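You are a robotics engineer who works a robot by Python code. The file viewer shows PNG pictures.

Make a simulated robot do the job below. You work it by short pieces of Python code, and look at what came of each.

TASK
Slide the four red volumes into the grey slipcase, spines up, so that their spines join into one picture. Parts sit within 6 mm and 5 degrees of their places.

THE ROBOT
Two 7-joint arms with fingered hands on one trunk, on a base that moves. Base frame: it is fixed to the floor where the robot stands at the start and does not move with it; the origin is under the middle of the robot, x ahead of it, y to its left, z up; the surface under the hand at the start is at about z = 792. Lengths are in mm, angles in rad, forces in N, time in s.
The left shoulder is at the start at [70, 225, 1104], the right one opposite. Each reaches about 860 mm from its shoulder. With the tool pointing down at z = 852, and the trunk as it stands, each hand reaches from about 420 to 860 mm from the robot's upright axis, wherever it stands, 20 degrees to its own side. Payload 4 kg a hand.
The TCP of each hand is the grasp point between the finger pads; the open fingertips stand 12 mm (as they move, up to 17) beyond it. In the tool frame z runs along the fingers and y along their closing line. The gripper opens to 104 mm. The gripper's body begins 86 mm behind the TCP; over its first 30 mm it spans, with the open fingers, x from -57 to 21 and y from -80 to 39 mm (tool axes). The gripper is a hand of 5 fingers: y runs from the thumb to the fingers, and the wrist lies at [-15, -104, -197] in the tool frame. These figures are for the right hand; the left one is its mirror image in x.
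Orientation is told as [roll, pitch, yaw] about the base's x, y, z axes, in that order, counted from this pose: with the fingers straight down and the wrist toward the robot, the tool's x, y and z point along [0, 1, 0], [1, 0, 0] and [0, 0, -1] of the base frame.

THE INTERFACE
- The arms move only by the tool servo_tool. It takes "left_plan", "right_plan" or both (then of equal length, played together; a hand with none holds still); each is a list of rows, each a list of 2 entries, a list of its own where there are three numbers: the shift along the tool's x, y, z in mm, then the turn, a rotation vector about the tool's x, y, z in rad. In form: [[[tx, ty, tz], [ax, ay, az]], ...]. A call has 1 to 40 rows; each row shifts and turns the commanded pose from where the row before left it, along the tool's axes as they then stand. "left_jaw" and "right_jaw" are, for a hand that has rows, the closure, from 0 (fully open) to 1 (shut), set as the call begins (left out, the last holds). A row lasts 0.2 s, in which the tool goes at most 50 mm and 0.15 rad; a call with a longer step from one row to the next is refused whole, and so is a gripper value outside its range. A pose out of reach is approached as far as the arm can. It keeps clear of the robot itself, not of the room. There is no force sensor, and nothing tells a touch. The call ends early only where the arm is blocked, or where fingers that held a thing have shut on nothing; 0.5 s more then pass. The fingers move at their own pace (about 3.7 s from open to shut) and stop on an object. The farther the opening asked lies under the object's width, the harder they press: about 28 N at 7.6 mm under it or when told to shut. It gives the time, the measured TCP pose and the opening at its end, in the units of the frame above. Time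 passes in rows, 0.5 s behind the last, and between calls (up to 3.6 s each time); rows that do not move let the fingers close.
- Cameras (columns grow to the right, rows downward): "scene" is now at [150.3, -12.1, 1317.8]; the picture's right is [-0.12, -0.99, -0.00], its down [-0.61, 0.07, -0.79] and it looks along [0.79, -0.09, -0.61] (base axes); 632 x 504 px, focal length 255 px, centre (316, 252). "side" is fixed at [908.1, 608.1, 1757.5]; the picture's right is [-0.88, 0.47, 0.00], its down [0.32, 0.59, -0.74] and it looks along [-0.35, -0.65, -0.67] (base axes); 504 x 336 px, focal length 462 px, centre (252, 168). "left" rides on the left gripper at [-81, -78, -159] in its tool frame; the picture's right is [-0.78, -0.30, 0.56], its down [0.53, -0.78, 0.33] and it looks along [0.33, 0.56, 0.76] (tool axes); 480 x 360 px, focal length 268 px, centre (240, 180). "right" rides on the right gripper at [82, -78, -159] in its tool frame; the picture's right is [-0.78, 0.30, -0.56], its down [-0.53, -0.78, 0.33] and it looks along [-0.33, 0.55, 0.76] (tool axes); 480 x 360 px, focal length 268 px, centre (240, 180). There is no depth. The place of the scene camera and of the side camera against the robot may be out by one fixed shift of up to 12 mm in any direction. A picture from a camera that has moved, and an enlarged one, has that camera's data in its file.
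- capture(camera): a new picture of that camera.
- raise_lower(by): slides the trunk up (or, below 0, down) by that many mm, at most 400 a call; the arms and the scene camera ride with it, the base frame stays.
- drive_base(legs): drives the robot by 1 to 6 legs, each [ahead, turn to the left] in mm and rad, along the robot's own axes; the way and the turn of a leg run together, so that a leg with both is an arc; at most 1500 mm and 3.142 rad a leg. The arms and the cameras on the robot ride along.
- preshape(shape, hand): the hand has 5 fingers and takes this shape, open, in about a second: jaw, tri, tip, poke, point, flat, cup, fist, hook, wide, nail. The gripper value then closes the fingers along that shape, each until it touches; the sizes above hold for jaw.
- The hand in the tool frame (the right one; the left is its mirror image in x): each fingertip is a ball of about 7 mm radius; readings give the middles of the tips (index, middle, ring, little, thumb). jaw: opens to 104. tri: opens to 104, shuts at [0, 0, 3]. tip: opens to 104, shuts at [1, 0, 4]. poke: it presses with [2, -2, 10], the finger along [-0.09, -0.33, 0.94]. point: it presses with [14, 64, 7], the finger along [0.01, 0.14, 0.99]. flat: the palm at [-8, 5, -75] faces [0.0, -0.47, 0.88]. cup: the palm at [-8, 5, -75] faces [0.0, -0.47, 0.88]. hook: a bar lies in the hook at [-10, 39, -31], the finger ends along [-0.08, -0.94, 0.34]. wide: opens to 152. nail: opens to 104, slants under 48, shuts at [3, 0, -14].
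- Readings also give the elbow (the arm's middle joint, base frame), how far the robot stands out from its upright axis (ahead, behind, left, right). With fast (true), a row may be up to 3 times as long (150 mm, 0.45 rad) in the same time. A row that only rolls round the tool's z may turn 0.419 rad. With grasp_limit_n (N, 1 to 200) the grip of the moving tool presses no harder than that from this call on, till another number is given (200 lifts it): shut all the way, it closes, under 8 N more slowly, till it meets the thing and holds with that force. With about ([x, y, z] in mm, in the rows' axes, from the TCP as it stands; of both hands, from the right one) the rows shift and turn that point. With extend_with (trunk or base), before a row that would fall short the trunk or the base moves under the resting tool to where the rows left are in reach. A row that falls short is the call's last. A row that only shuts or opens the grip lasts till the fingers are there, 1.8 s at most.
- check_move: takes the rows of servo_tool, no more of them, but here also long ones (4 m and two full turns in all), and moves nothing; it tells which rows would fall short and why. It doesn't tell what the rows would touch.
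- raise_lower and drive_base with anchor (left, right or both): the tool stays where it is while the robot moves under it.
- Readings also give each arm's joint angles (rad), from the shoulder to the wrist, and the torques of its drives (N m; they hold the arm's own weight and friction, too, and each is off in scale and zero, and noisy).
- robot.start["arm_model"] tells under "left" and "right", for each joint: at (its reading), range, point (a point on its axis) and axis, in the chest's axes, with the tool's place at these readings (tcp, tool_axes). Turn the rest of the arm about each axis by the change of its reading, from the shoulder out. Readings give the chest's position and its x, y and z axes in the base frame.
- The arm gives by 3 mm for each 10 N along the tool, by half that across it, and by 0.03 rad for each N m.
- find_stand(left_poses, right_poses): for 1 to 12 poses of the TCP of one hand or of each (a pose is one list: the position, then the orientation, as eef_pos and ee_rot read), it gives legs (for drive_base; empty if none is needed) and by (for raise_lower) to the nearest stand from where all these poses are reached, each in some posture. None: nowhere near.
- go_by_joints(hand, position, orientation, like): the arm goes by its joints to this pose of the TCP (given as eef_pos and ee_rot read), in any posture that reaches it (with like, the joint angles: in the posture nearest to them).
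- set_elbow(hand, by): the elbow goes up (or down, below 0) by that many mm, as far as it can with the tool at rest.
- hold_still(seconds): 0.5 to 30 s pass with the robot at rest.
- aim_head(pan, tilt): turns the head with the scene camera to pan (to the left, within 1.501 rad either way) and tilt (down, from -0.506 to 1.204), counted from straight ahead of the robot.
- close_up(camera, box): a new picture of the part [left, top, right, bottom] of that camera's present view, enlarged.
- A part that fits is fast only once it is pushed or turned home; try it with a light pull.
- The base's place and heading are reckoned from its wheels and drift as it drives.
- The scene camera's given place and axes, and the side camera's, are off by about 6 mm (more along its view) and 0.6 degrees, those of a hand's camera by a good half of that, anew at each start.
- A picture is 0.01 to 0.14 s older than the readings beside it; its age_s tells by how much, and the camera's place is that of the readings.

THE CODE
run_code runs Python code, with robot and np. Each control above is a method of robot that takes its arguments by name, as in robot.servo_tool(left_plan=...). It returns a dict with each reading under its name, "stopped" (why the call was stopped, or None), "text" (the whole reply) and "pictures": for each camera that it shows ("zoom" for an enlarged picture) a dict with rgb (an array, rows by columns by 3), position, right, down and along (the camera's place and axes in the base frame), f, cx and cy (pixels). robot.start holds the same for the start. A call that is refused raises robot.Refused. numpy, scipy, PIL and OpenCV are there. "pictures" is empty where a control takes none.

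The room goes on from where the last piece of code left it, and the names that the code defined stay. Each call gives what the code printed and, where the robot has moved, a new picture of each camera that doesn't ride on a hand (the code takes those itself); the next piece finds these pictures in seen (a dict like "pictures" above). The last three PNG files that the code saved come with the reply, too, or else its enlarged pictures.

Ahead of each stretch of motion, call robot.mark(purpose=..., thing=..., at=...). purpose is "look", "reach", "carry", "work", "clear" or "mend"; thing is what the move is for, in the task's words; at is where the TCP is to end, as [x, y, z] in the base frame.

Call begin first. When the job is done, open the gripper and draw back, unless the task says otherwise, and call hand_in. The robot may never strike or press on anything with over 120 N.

Request:
begin()

```text
The code runs in /workdir/runs/start0.
time_s: 0.0
left_eef_pos: [530.9, 54.7, 1091.4]
left_ee_rot: [0.0, 0.0, 0.001]
left_grip_width: 103.4
left_shape: jaw
left_fingertips: [[-6.4, 58.0, 2.9], [11.0, 58.8, 3.8], [27.7, 60.2, 0.1], [42.2, 58.2, -19.3], [-1.0, -58.5, 2.3]]
left_joint angles: [1.546, 0.337, -0.934, 1.796, 0.981, -2.011, 1.115]
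left_joint torques: [20.18, 0.85, 8.02, 0.86, -0.91, 0.18, -0.13]
left_elbow: [386.9, 317.6, 1110.1]
right_eef_pos: [511.1, -333.9, 1060.0]
right_ee_rot: [0.003, 0.0, 0.003]
right_grip_width: 103.7
right_shape: jaw
right_fingertips: [[6.1, 58.5, 2.7], [-11.4, 59.2, 3.8], [-27.7, 59.6, 0.2], [-43.0, 57.5, -18.7], [-0.2, -59.1, 1.7]]
right_joint angles: [-0.216, 2.203, 0.344, 1.96, 1.772, -0.873, 0.693]
right_joint torques: [11.81, 8.39, 5.24, -4.87, -0.35, 0.43, -0.08]
right_elbow: [130.8, -489.4, 1296.4]
trunk travel left (down, up): [-599.0, 341.0]
robot x, y, heading: [0.1, -0.9, -0.003]
stands out: [606.0, 270.0, 391.0, 568.0]
chest position: [-0.0, -0.5, 1103.9]
chest axes: [[1.0, 0.0, -0.0002], [0.0, 1.0, 0.0001], [0.0002, -0.0001, 1.0]]
head pan, tilt: [-0.115, 0.654]
at 0 s; pictures: scene, side
```

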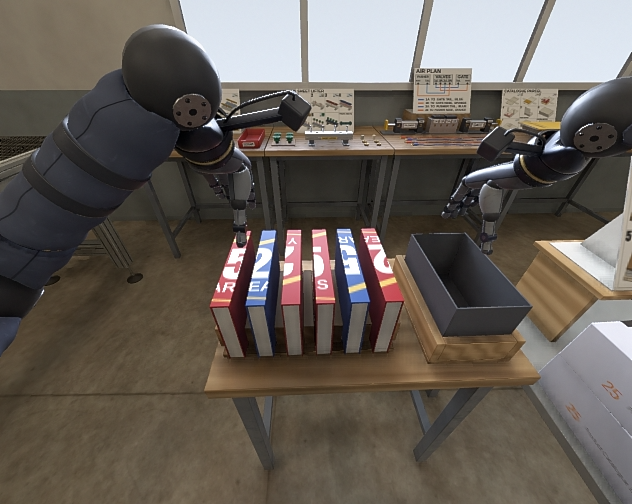

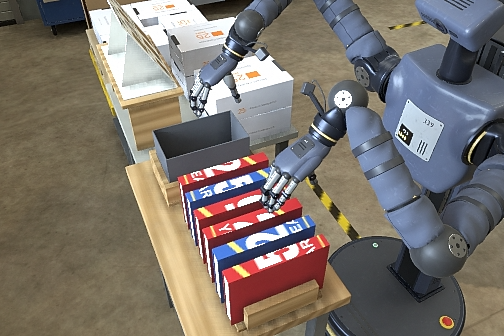

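```python
from PIL import Image
import json
print(robot.start.keys())
for k,v in robot.start['pictures'].items():
    print(k,{a:b for a,b in v.items() if a!='rgb'})
print(robot.start['arm_model'])
z1=robot.close_up(camera='scene',box=[200,215,410,375])
z2=robot.close_up(camera='scene',box=[380,215,560,375])
z3=robot.close_up(camera='side',box=[130,100,350,336])
print(z1['text'])
```

```text
dict_keys(['stopped', 'text', 'time_s', 'left_eef_pos', 'left_ee_rot', 'left_grip_width', 'left_shape', 'left_fingertips', 'left_joint angles', 'left_joint torques', 'left_elbow', 'right_eef_pos', 'right_ee_rot', 'right_grip_width', 'right_shape', 'right_fingertips', 'right_joint angles', 'right_joint torques', 'right_elbow', 'trunk travel left (down, up)', 'robot x, y, heading', 'stands out', 'chest position', 'chest axes', 'head pan, tilt', 'pictures', 'arm_model'])
scene {'position': array([ 150.3,  -12.1, 1317.8]), 'right': array([-1.157e-01, -9.933e-01, -1.000e-04]), 'down': array([-0.6054,  0.0706, -0.7928]), 'along': array([ 0.7875, -0.0917, -0.6095]), 'f': 254.7, 'cx': 316.0, 'cy': 252.0, 'age_s': 0.114}
right {'position': array([ 431.9, -252.5, 1217.2]), 'right': array([ 0.2964, -0.7769,  0.5554]), 'down': array([-0.7771, -0.5343, -0.3326]), 'along': array([ 0.5551, -0.333 , -0.7621]), 'f': 267.7, 'cx': 240.0, 'cy': 180.0, 'age_s': 0.124}
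left {'position': array([ 450.9,  -26.8, 1252.2]), 'right': array([-0.2961, -0.7754, -0.5578]), 'down': array([-0.777 ,  0.5352, -0.3315]), 'along': array([ 0.5556,  0.3352, -0.7609]), 'f': 267.7, 'cx': 240.0, 'cy': 180.0, 'age_s': 0.117}
side {'position': array([ 908.1,  608.1, 1757.5]), 'right': array([-0.8823,  0.4707,  0.    ]), 'down': array([ 0.3157,  0.5917, -0.7417]), 'along': array([-0.3492, -0.6544, -0.6707]), 'f': 461.6, 'cx': 252.0, 'cy': 168.0, 'age_s': 0.114}
{'left': {'at': [1.54601, 0.33685, -0.93305, 1.79664, 0.98018, -2.0101, 1.11579], 'range': [[-1.15192, 2.96706], [-0.40143, 2.56563], [-2.56563, 2.56563], [0.03491, 2.51327], [-2.86234, 2.86234], [-2.00713, 2.00713], [-3.00197, 3.00197]], 'point': [[69.8, 155.1, 0.1], [69.8, 225.1, 0.1], [163.2, 257.8, -2.2], [386.8, 319.0, 4.2], [412.5, 241.4, 63.8], [425.5, 70.0, 185.9], [458.6, 70.0, 141.9]], 'axis': [[0.0, -1.0, 0.0001], [0.0245, 0.0001, 0.9997], [-0.9435, -0.3305, 0.0232], [0.177, -0.5621, -0.8079], [-0.0616, 0.813, -0.579], [-0.7173, -0.4395, -0.5407], [-0.602, 0.0001, 0.7985]], 'slides': [False, False, False, False, False, False, False], 'tcp': [530.0, 55.0, -11.4], 'tool_axes': [[0.0, 1.0, -0.0001], [1.0, 0.0, 0.0002], [0.0002, -0.0001, -1.0]]}, 'right': {'at': [-0.21607, 2.20208, 0.34383, 1.96018, 1.77186, -0.87197, 0.69342], 'range': [[-1.15192, 2.96706], [-0.40143, 2.56563], [-2.56563, 2.56563], [0.03491, 2.51327], [-2.86234, 2.86234], [-2.00713, 2.00713], [-3.00197, 3.00197]], 'point': [[69.8, -154.9, 0.1], [69.8, -224.9, 0.1], [82.3, -304.8, 57.2], [131.1, -487.3, 191.7], [225.8, -452.0, 187.0], [406.4, -348.6, 153.3], [439.5, -348.6, 109.4]], 'axis': [[0.0, -1.0, 0.0001], [-0.9768, 0.0, 0.2142], [0.1264, -0.8072, 0.5766], [-0.1665, 0.5558, 0.8145], [0.8567, 0.4905, -0.1596], [0.5117, -0.7686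, 0.3839], [0.6014, 0.0013, -0.7989]], 'slides': [False, False, False, False, False, False, False], 'tcp': [510.7, -333.4, -43.9], 'tool_axes': [[-0.0012, 1.0, 0.0007], [1.0, 0.0012, -0.0005], [-0.0005, 0.0007, -1.0]]}}
3.01 times; it has an f, cx and cy of its own
at 0 s; pictures: 002_zoom.png, 003_zoom.png, 004_zoom.png
```

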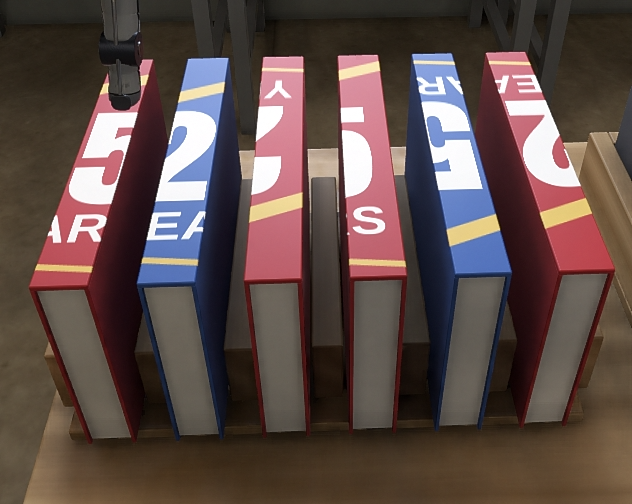

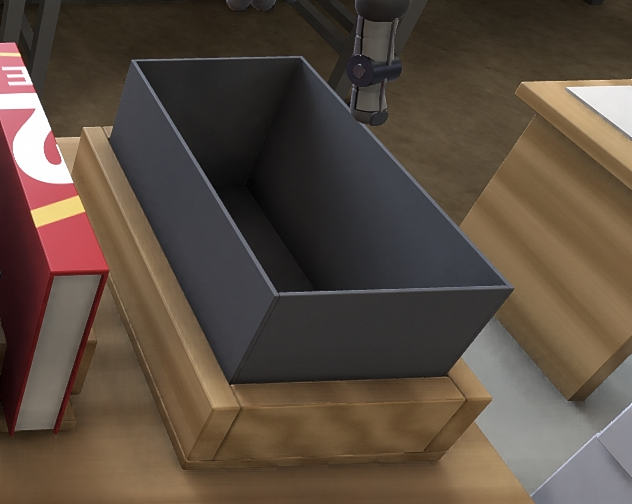

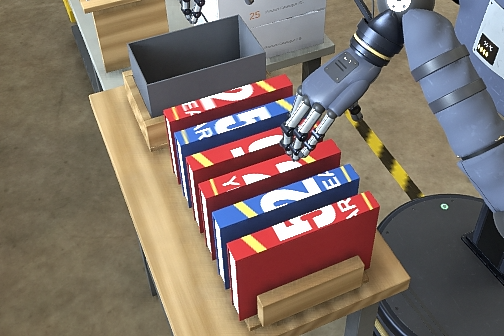

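```python
def save(p,name,s=1):
    im=Image.fromarray(p['rgb'])
    if s!=1: im=im.resize((int(im.width*s),int(im.height*s)),Image.LANCZOS)
    im.save(name)
L0=robot.capture(camera='left')['pictures']['left']
R0=robot.capture(camera='right')['pictures']['right']
save(L0,'L0.png',2);save(R0,'R0.png',2)
print({a:b for a,b in L0.items() if a!='rgb'})
print({a:b for a,b in R0.items() if a!='rgb'})
```

```text
{'position': array([ 450.9,  -26.8, 1252.2]), 'right': array([-0.2961, -0.7754, -0.5578]), 'down': array([-0.777 ,  0.5352, -0.3315]), 'along': array([ 0.5556,  0.3352, -0.7609]), 'f': 267.7, 'cx': 240.0, 'cy': 180.0, 'age_s': 0.117}
{'position': array([ 431.9, -252.5, 1217.2]), 'right': array([ 0.2964, -0.7769,  0.5554]), 'down': array([-0.7771, -0.5343, -0.3326]), 'along': array([ 0.5551, -0.333 , -0.7621]), 'f': 267.7, 'cx': 240.0, 'cy': 180.0, 'age_s': 0.124}
at 0 s; pictures: L0.png, R0.png
```

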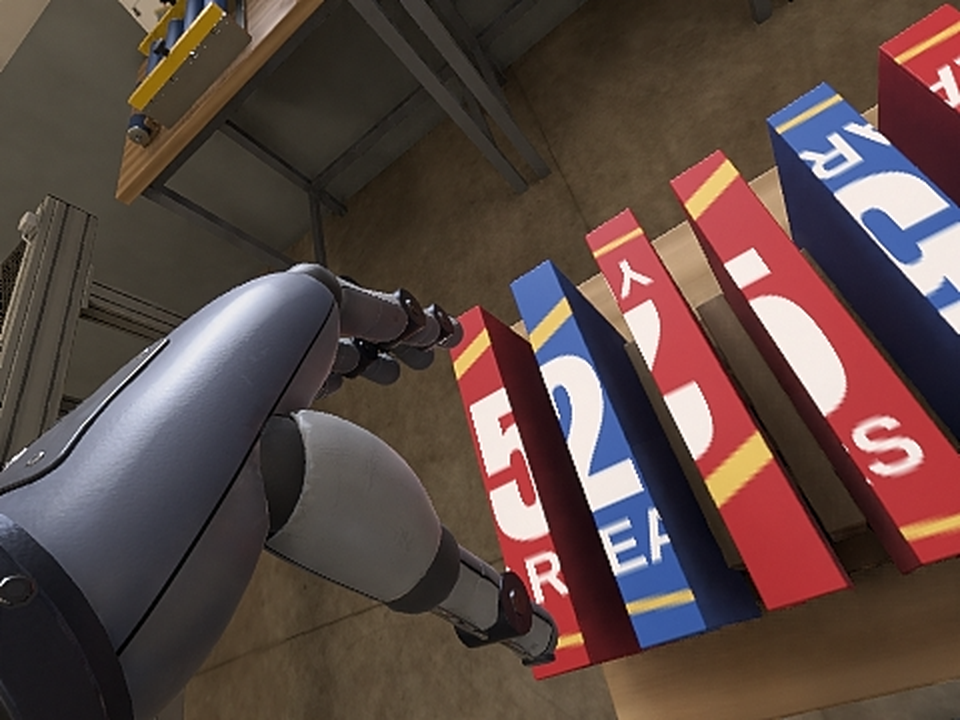

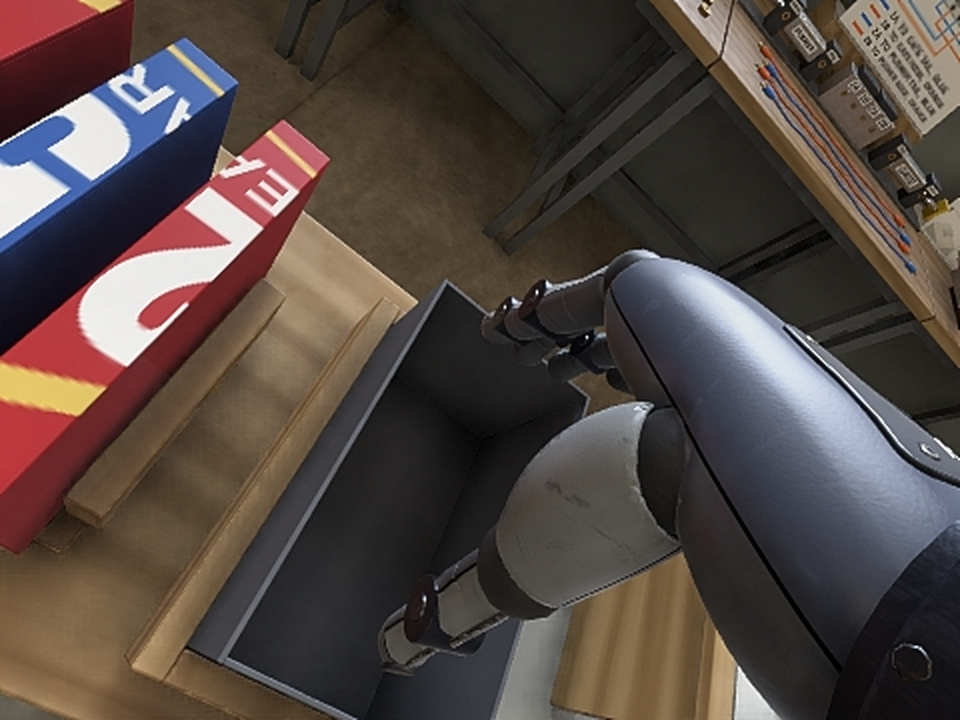

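```python
def zoom(cam,box,name=None,s=1.5):
    p=robot.close_up(camera=cam,box=box)['pictures']['zoom']
    if name: save(p,name,s)
    return p
def ray(p,u,v):
    d=p['along']+p['right']*(u-p['cx'])/p['f']+p['down']*(v-p['cy'])/p['f']
    return np.array(p['position'],float),d/np.linalg.norm(d)
def onz(p,u,v,z):
    o,d=ray(p,u,v); return o+d*(z-o[2])/d[2]
def proj(p,X):
    X=np.asarray(X,float)-p['position']
    w=X@p['along']
    return np.stack([p['cx']+p['f']*(X@p['right'])/w,p['cy']+p['f']*(X@p['down'])/w],-1)
def tri(*obs):
    A=np.zeros((3,3));b=np.zeros(3)
    for p,u,v in obs:
        o,d=ray(p,u,v);M=np.eye(3)-np.outer(d,d);A+=M;b+=M@o
    X=np.linalg.solve(A,b)
    return X,[round(float(np.linalg.norm(np.cross(X-ray(*ob)[0],ray(*ob)[1]))),1) for ob in obs]
np.set_printoptions(precision=3,suppress=True,linewidth=160)
SA=zoom('scene',[200,220,330,324],'SA.png',2)
SB=zoom('scene',[295,220,425,324],'SB.png',2)
SC=zoom('scene',[395,225,545,345],'SC.png',2)
for p in (SA,SB,SC): print(p['rgb'].shape,p['f'],p['cx'],p['cy'])
```

```text
(504, 632, 3) 1234.2 563.2 155.1
(504, 632, 3) 1234.2 102.8 155.1
(504, 632, 3) 1069.7 -330.8 113.4
at 0 s; pictures: SA.png, SB.png, SC.png
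```

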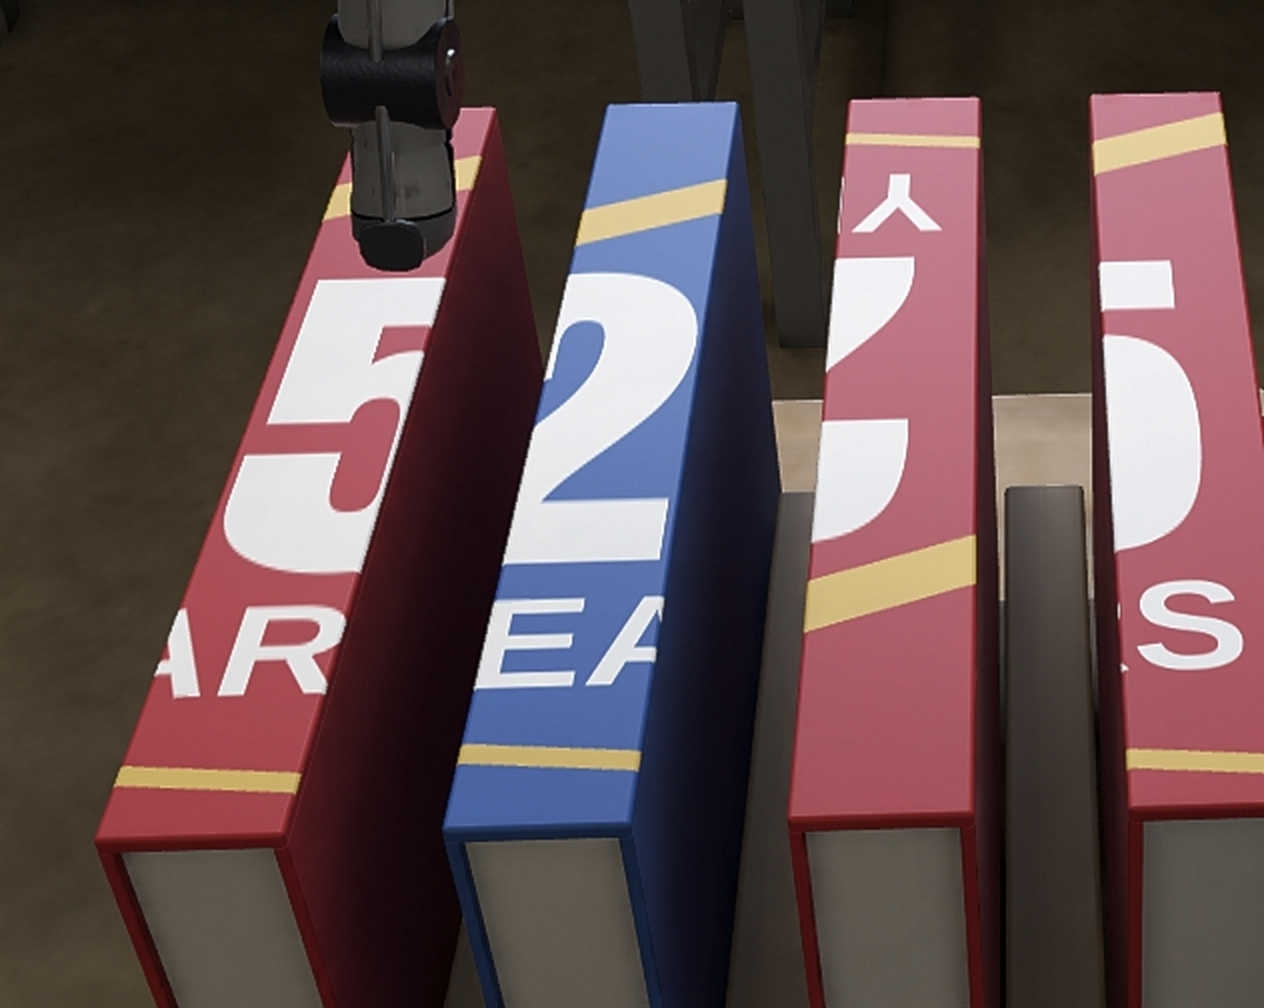

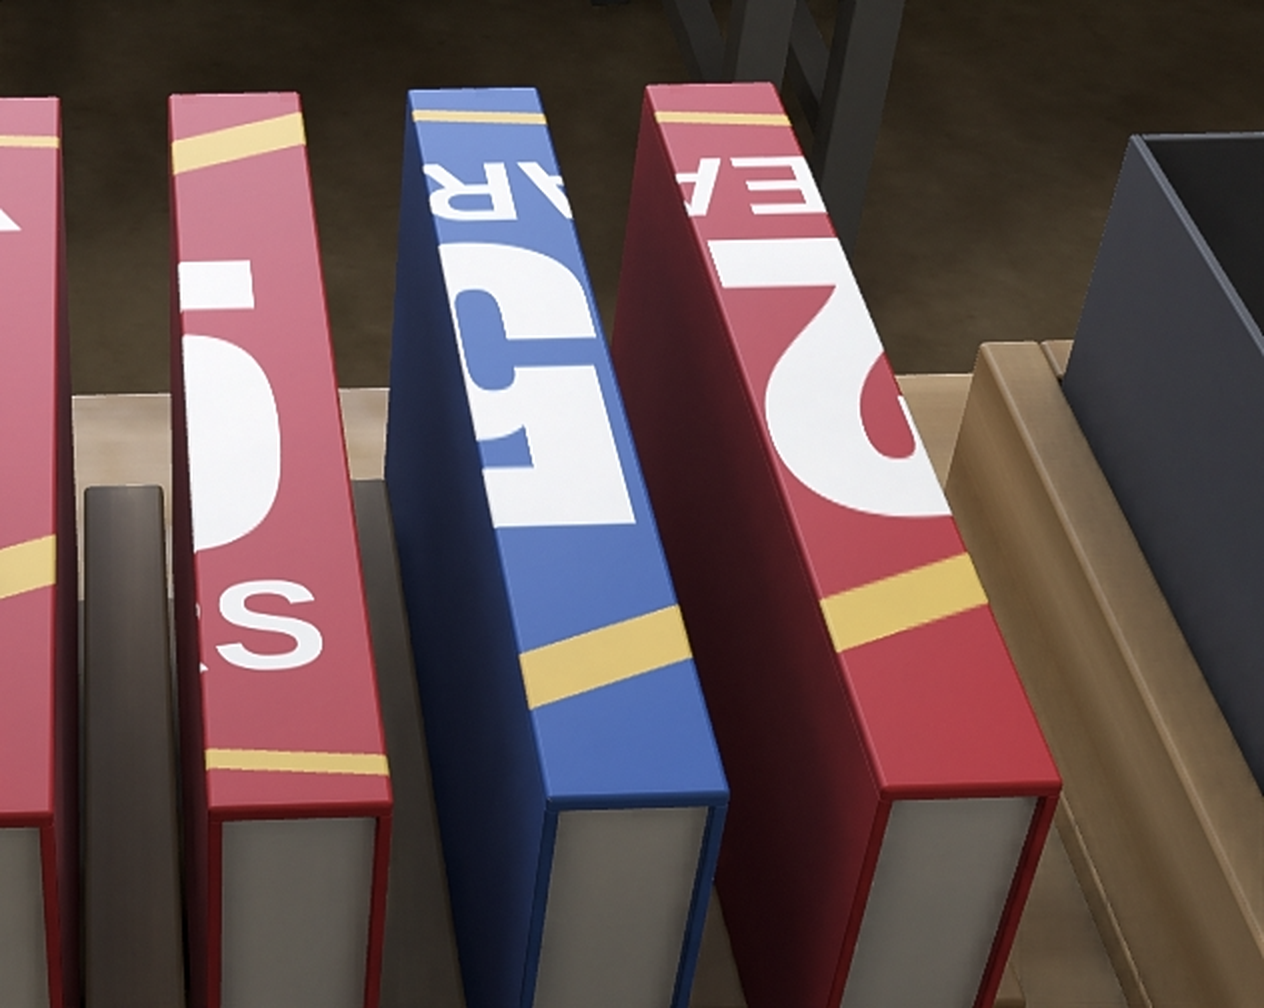

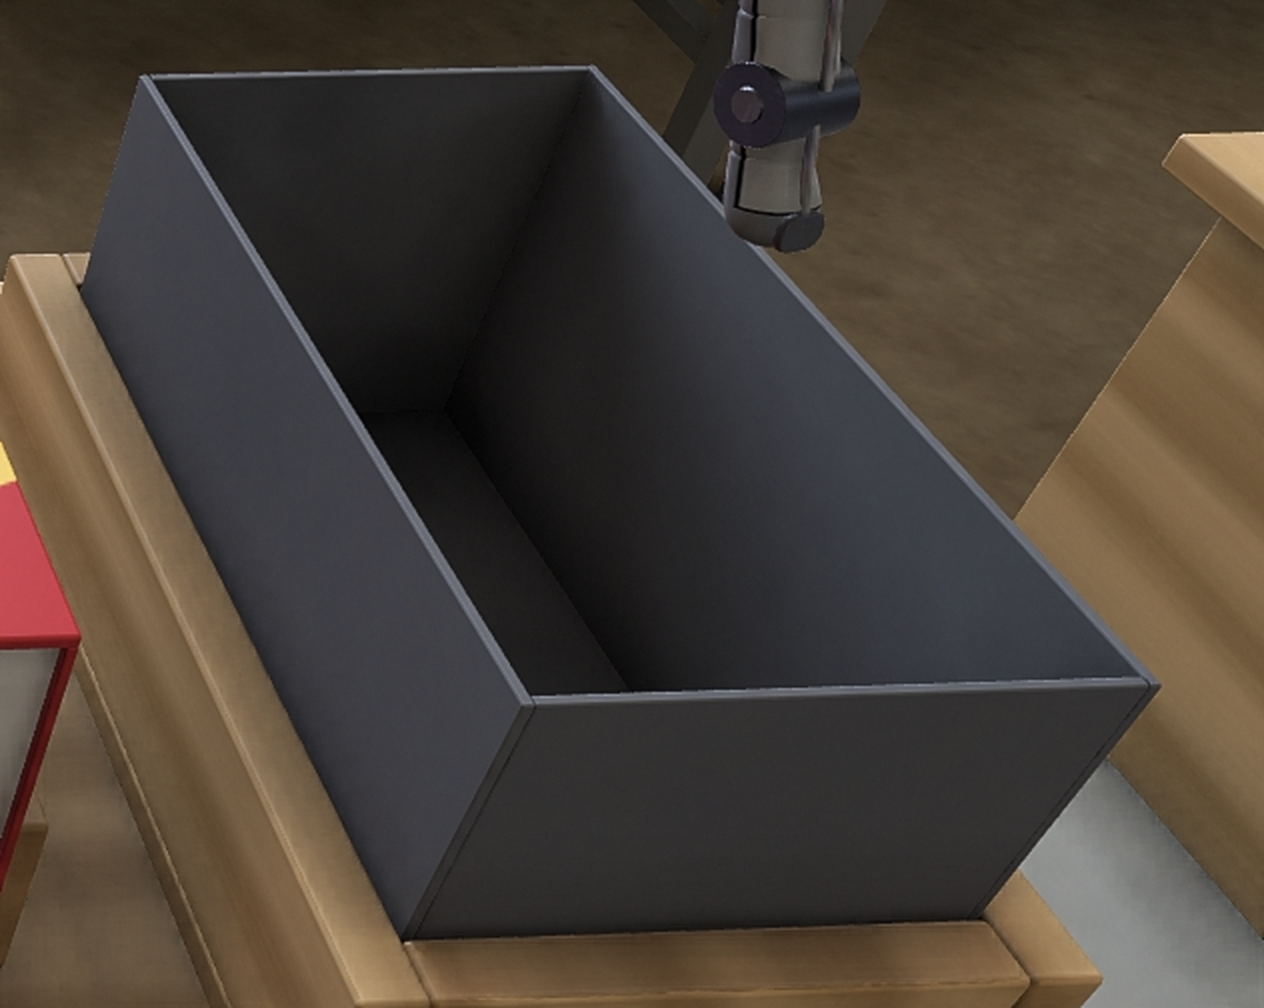

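```python
DA=zoom('side',[140,100,275,190],'DA.png',2.5)
DB=zoom('side',[165,140,315,240],'DB.png',2.5)
DC=zoom('side',[190,205,370,336],'DC.png',2.5)
for p in (DA,DB,DC): print(p['rgb'].shape,p['f'],p['cx'],p['cy'])
```

```text
(336, 504, 3) 1723.2 418.1 253.9
(336, 504, 3) 1550.9 292.3 94.1
(336, 504, 3) 1183.9 180.2 -94.9
at 0 s; pictures: DA.png, DB.png, DC.png
```

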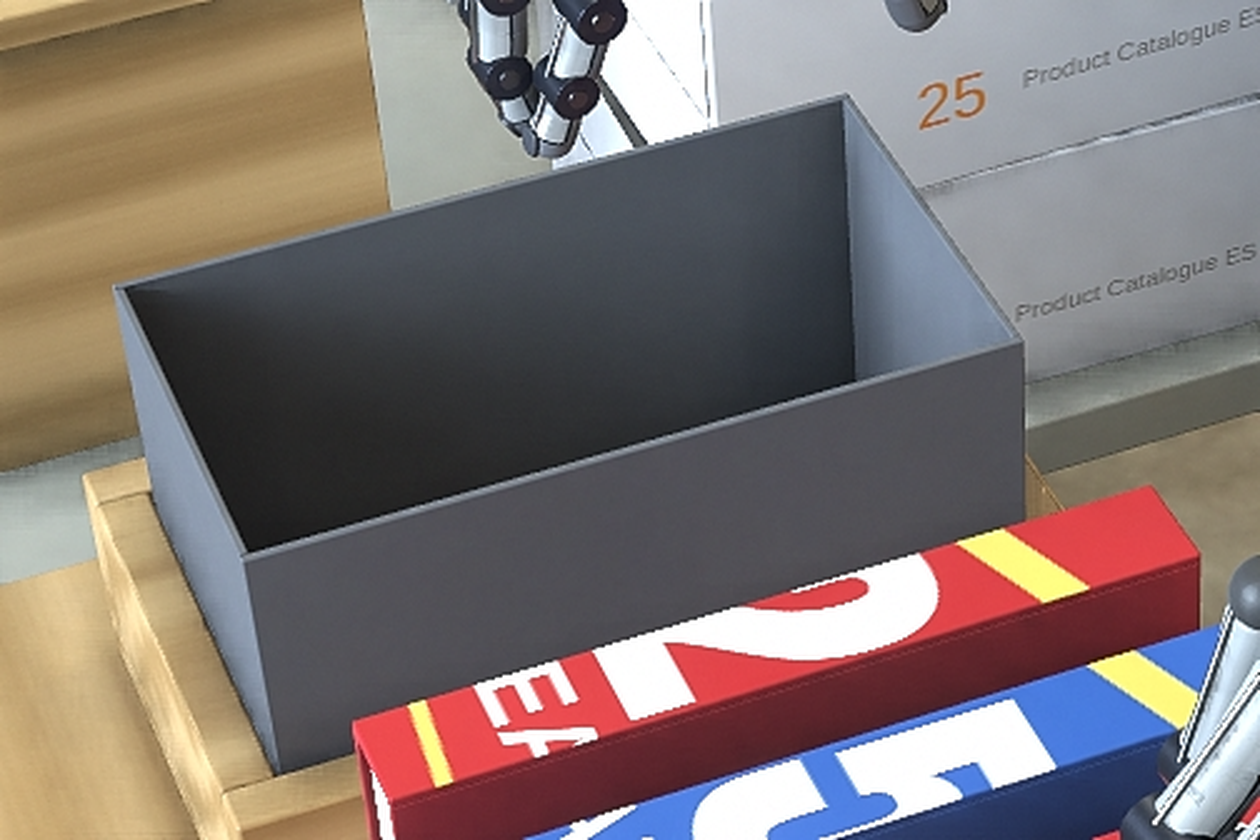

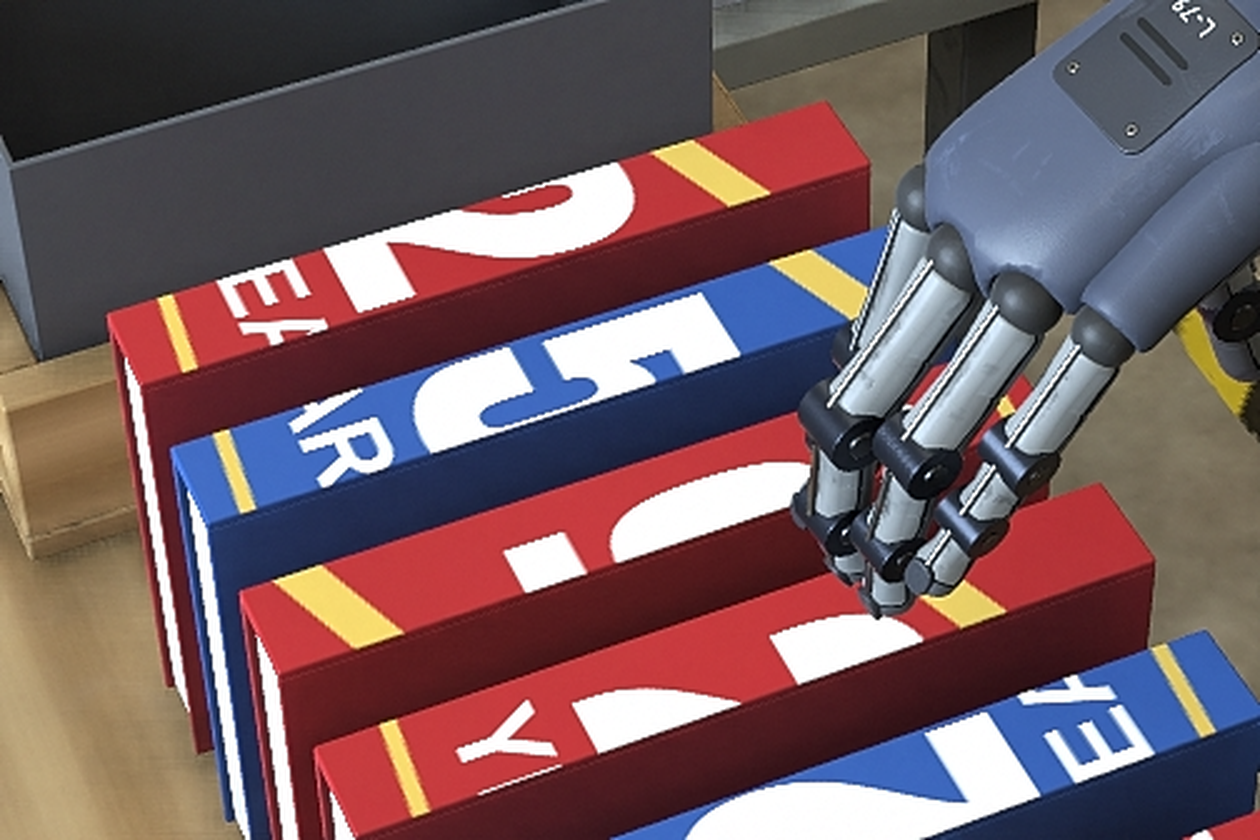

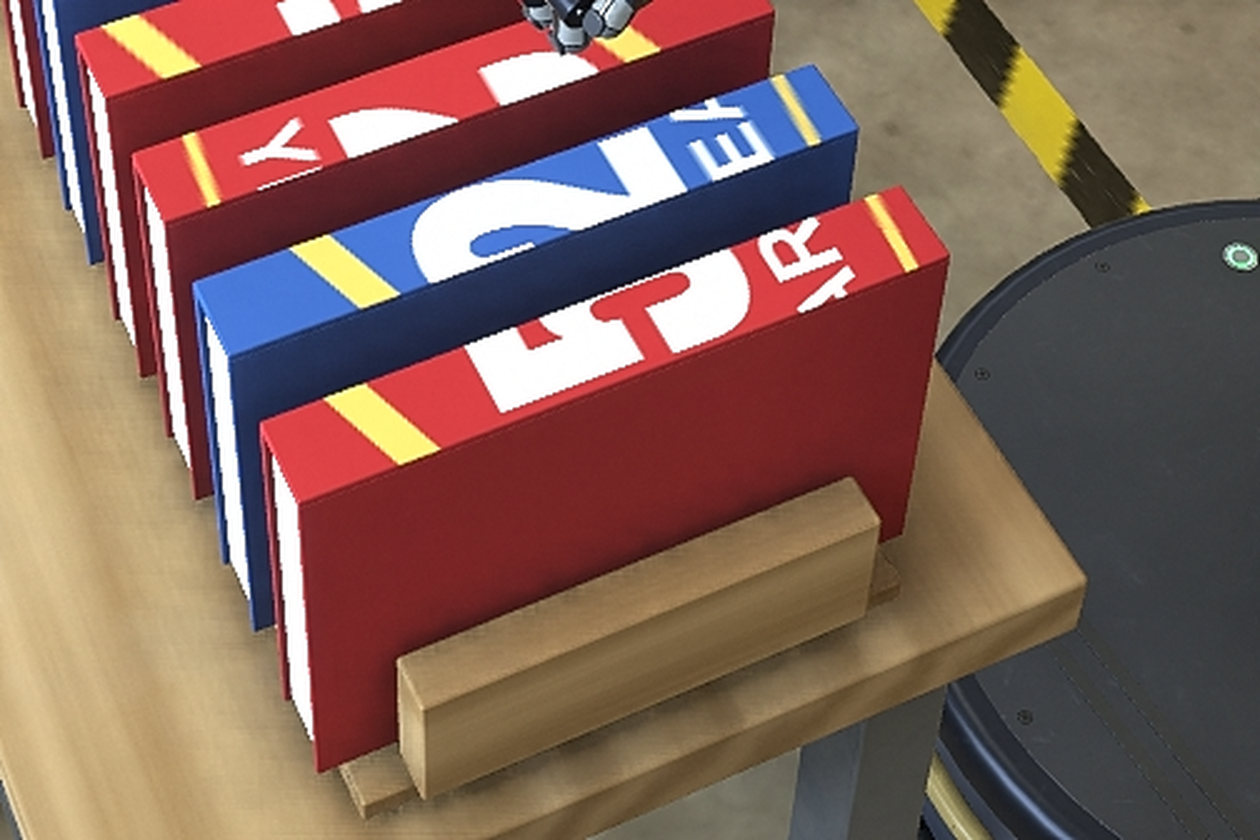

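```python
LA=zoom('left',[215,60,395,195],'LA.png',2.5)
LB=zoom('left',[250,187,480,360],'LB.png',2.5)
LC=zoom('left',[340,0,480,105],'LC.png',2.5)
for p in (LA,LB,LC): print(p['rgb'].shape,p['f'],p['cx'],p['cy'])
```

```text
(360, 480, 3) 713.9 66.7 320.0
(360, 480, 3) 557.1 -19.4 -14.6
(360, 480, 3) 917.8 -342.9 617.1
at 0 s; pictures: LA.png, LB.png, LC.png
```

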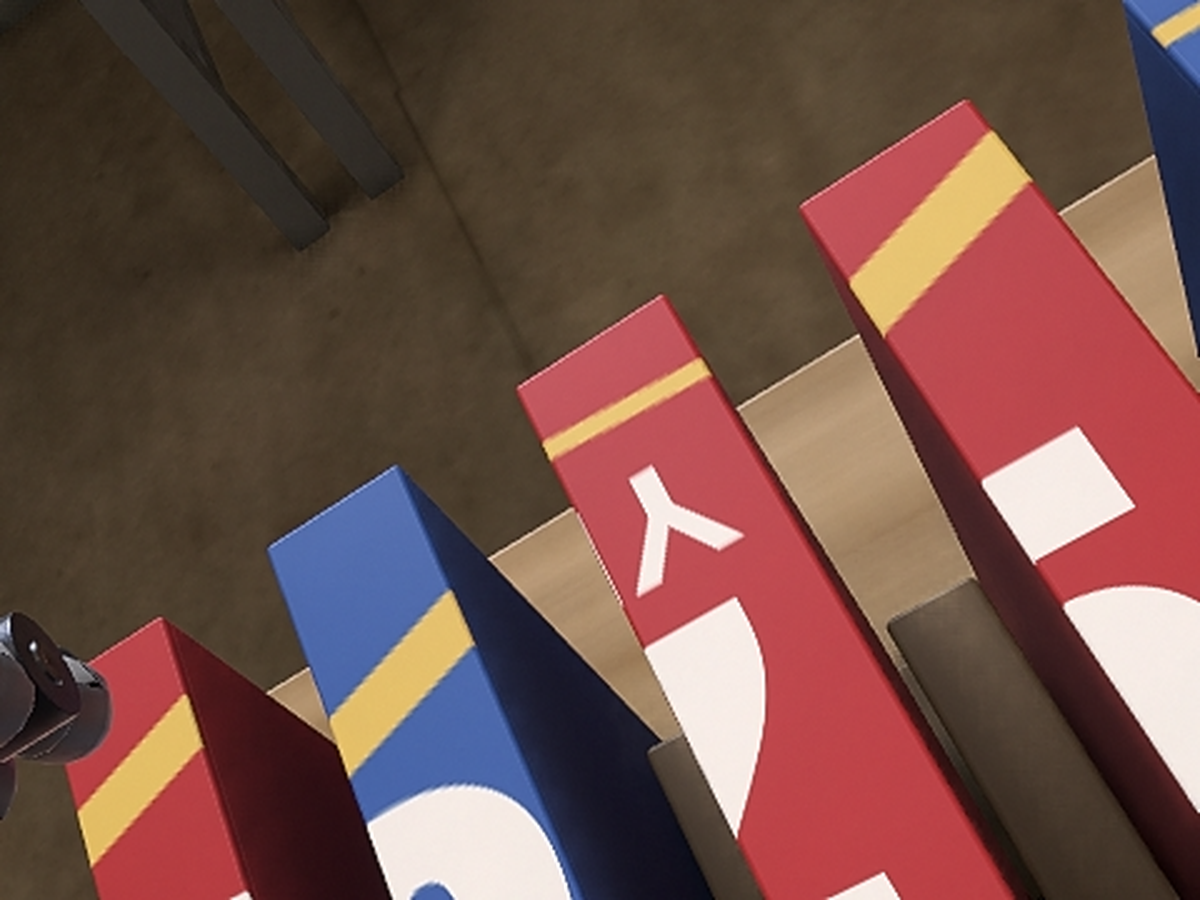

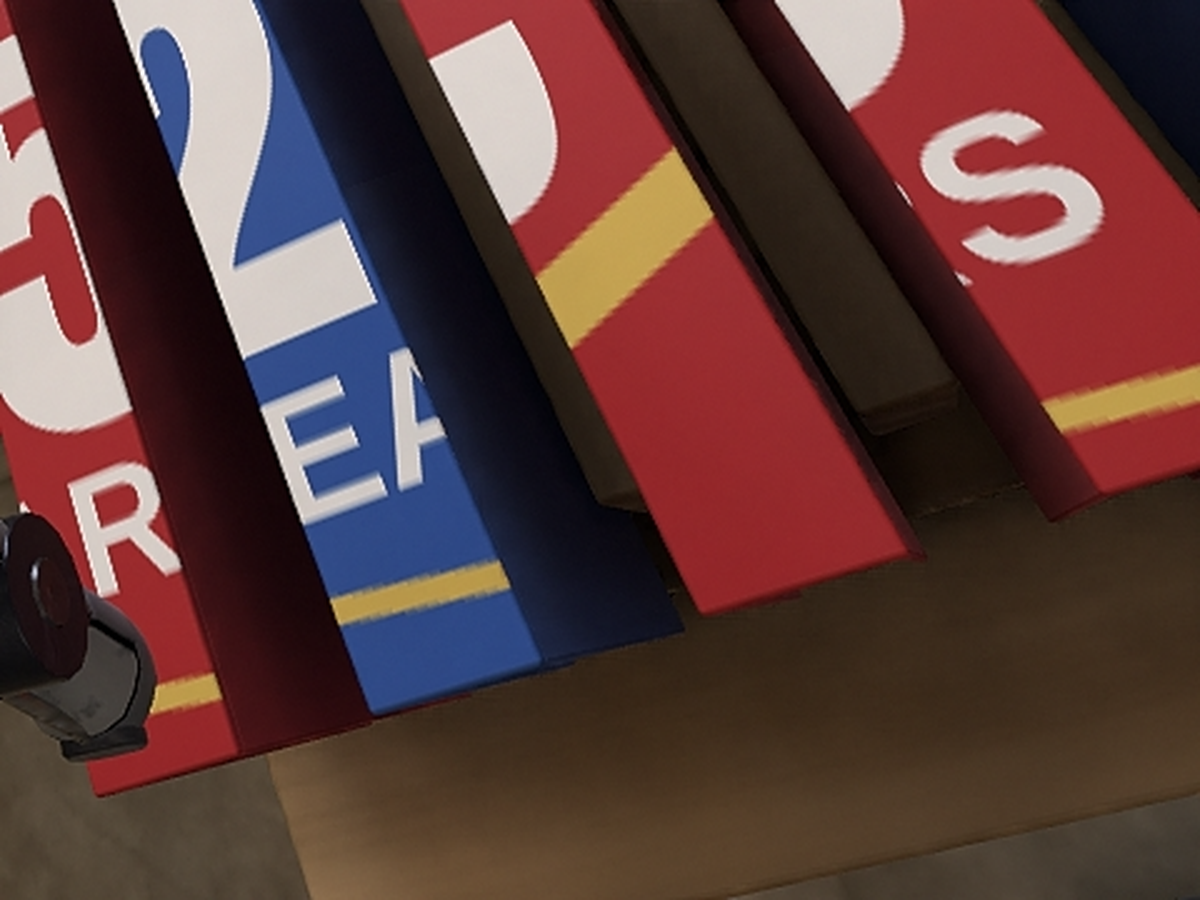

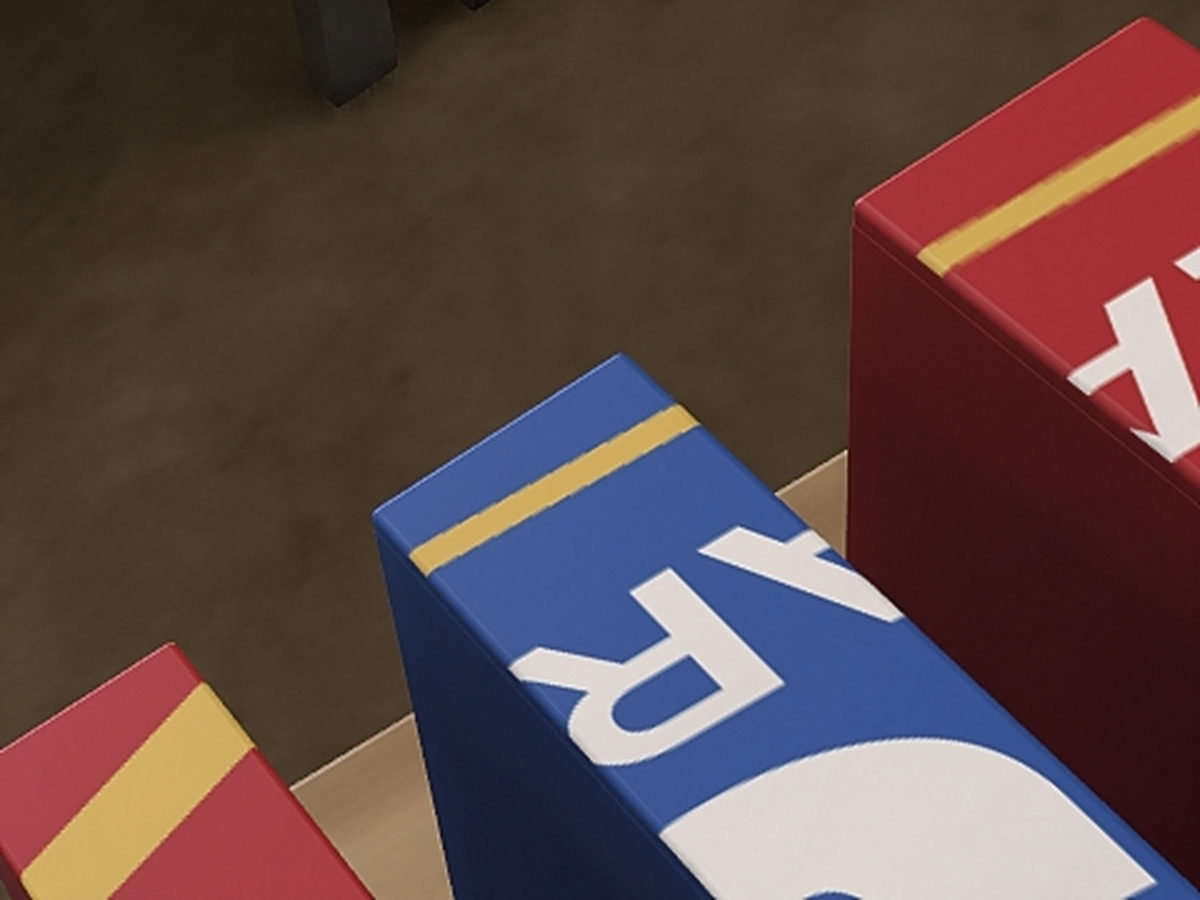

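```python
RA=zoom('right',[40,0,200,120],'RA.png',2.5)
RB=zoom('right',[190,120,330,225],'RB.png',2.5)
RC=zoom('right',[50,195,270,360],'RC.png',2.5)
for p in (RA,RB,RC): print(p['rgb'].shape,p['f'],p['cx'],p['cy'])
```

```text
(360, 480, 3) 803.1 600.0 540.0
(360, 480, 3) 917.8 171.4 205.7
(360, 480, 3) 584.1 414.5 -32.7
at 0 s; pictures: RA.png, RB.png, RC.png
```

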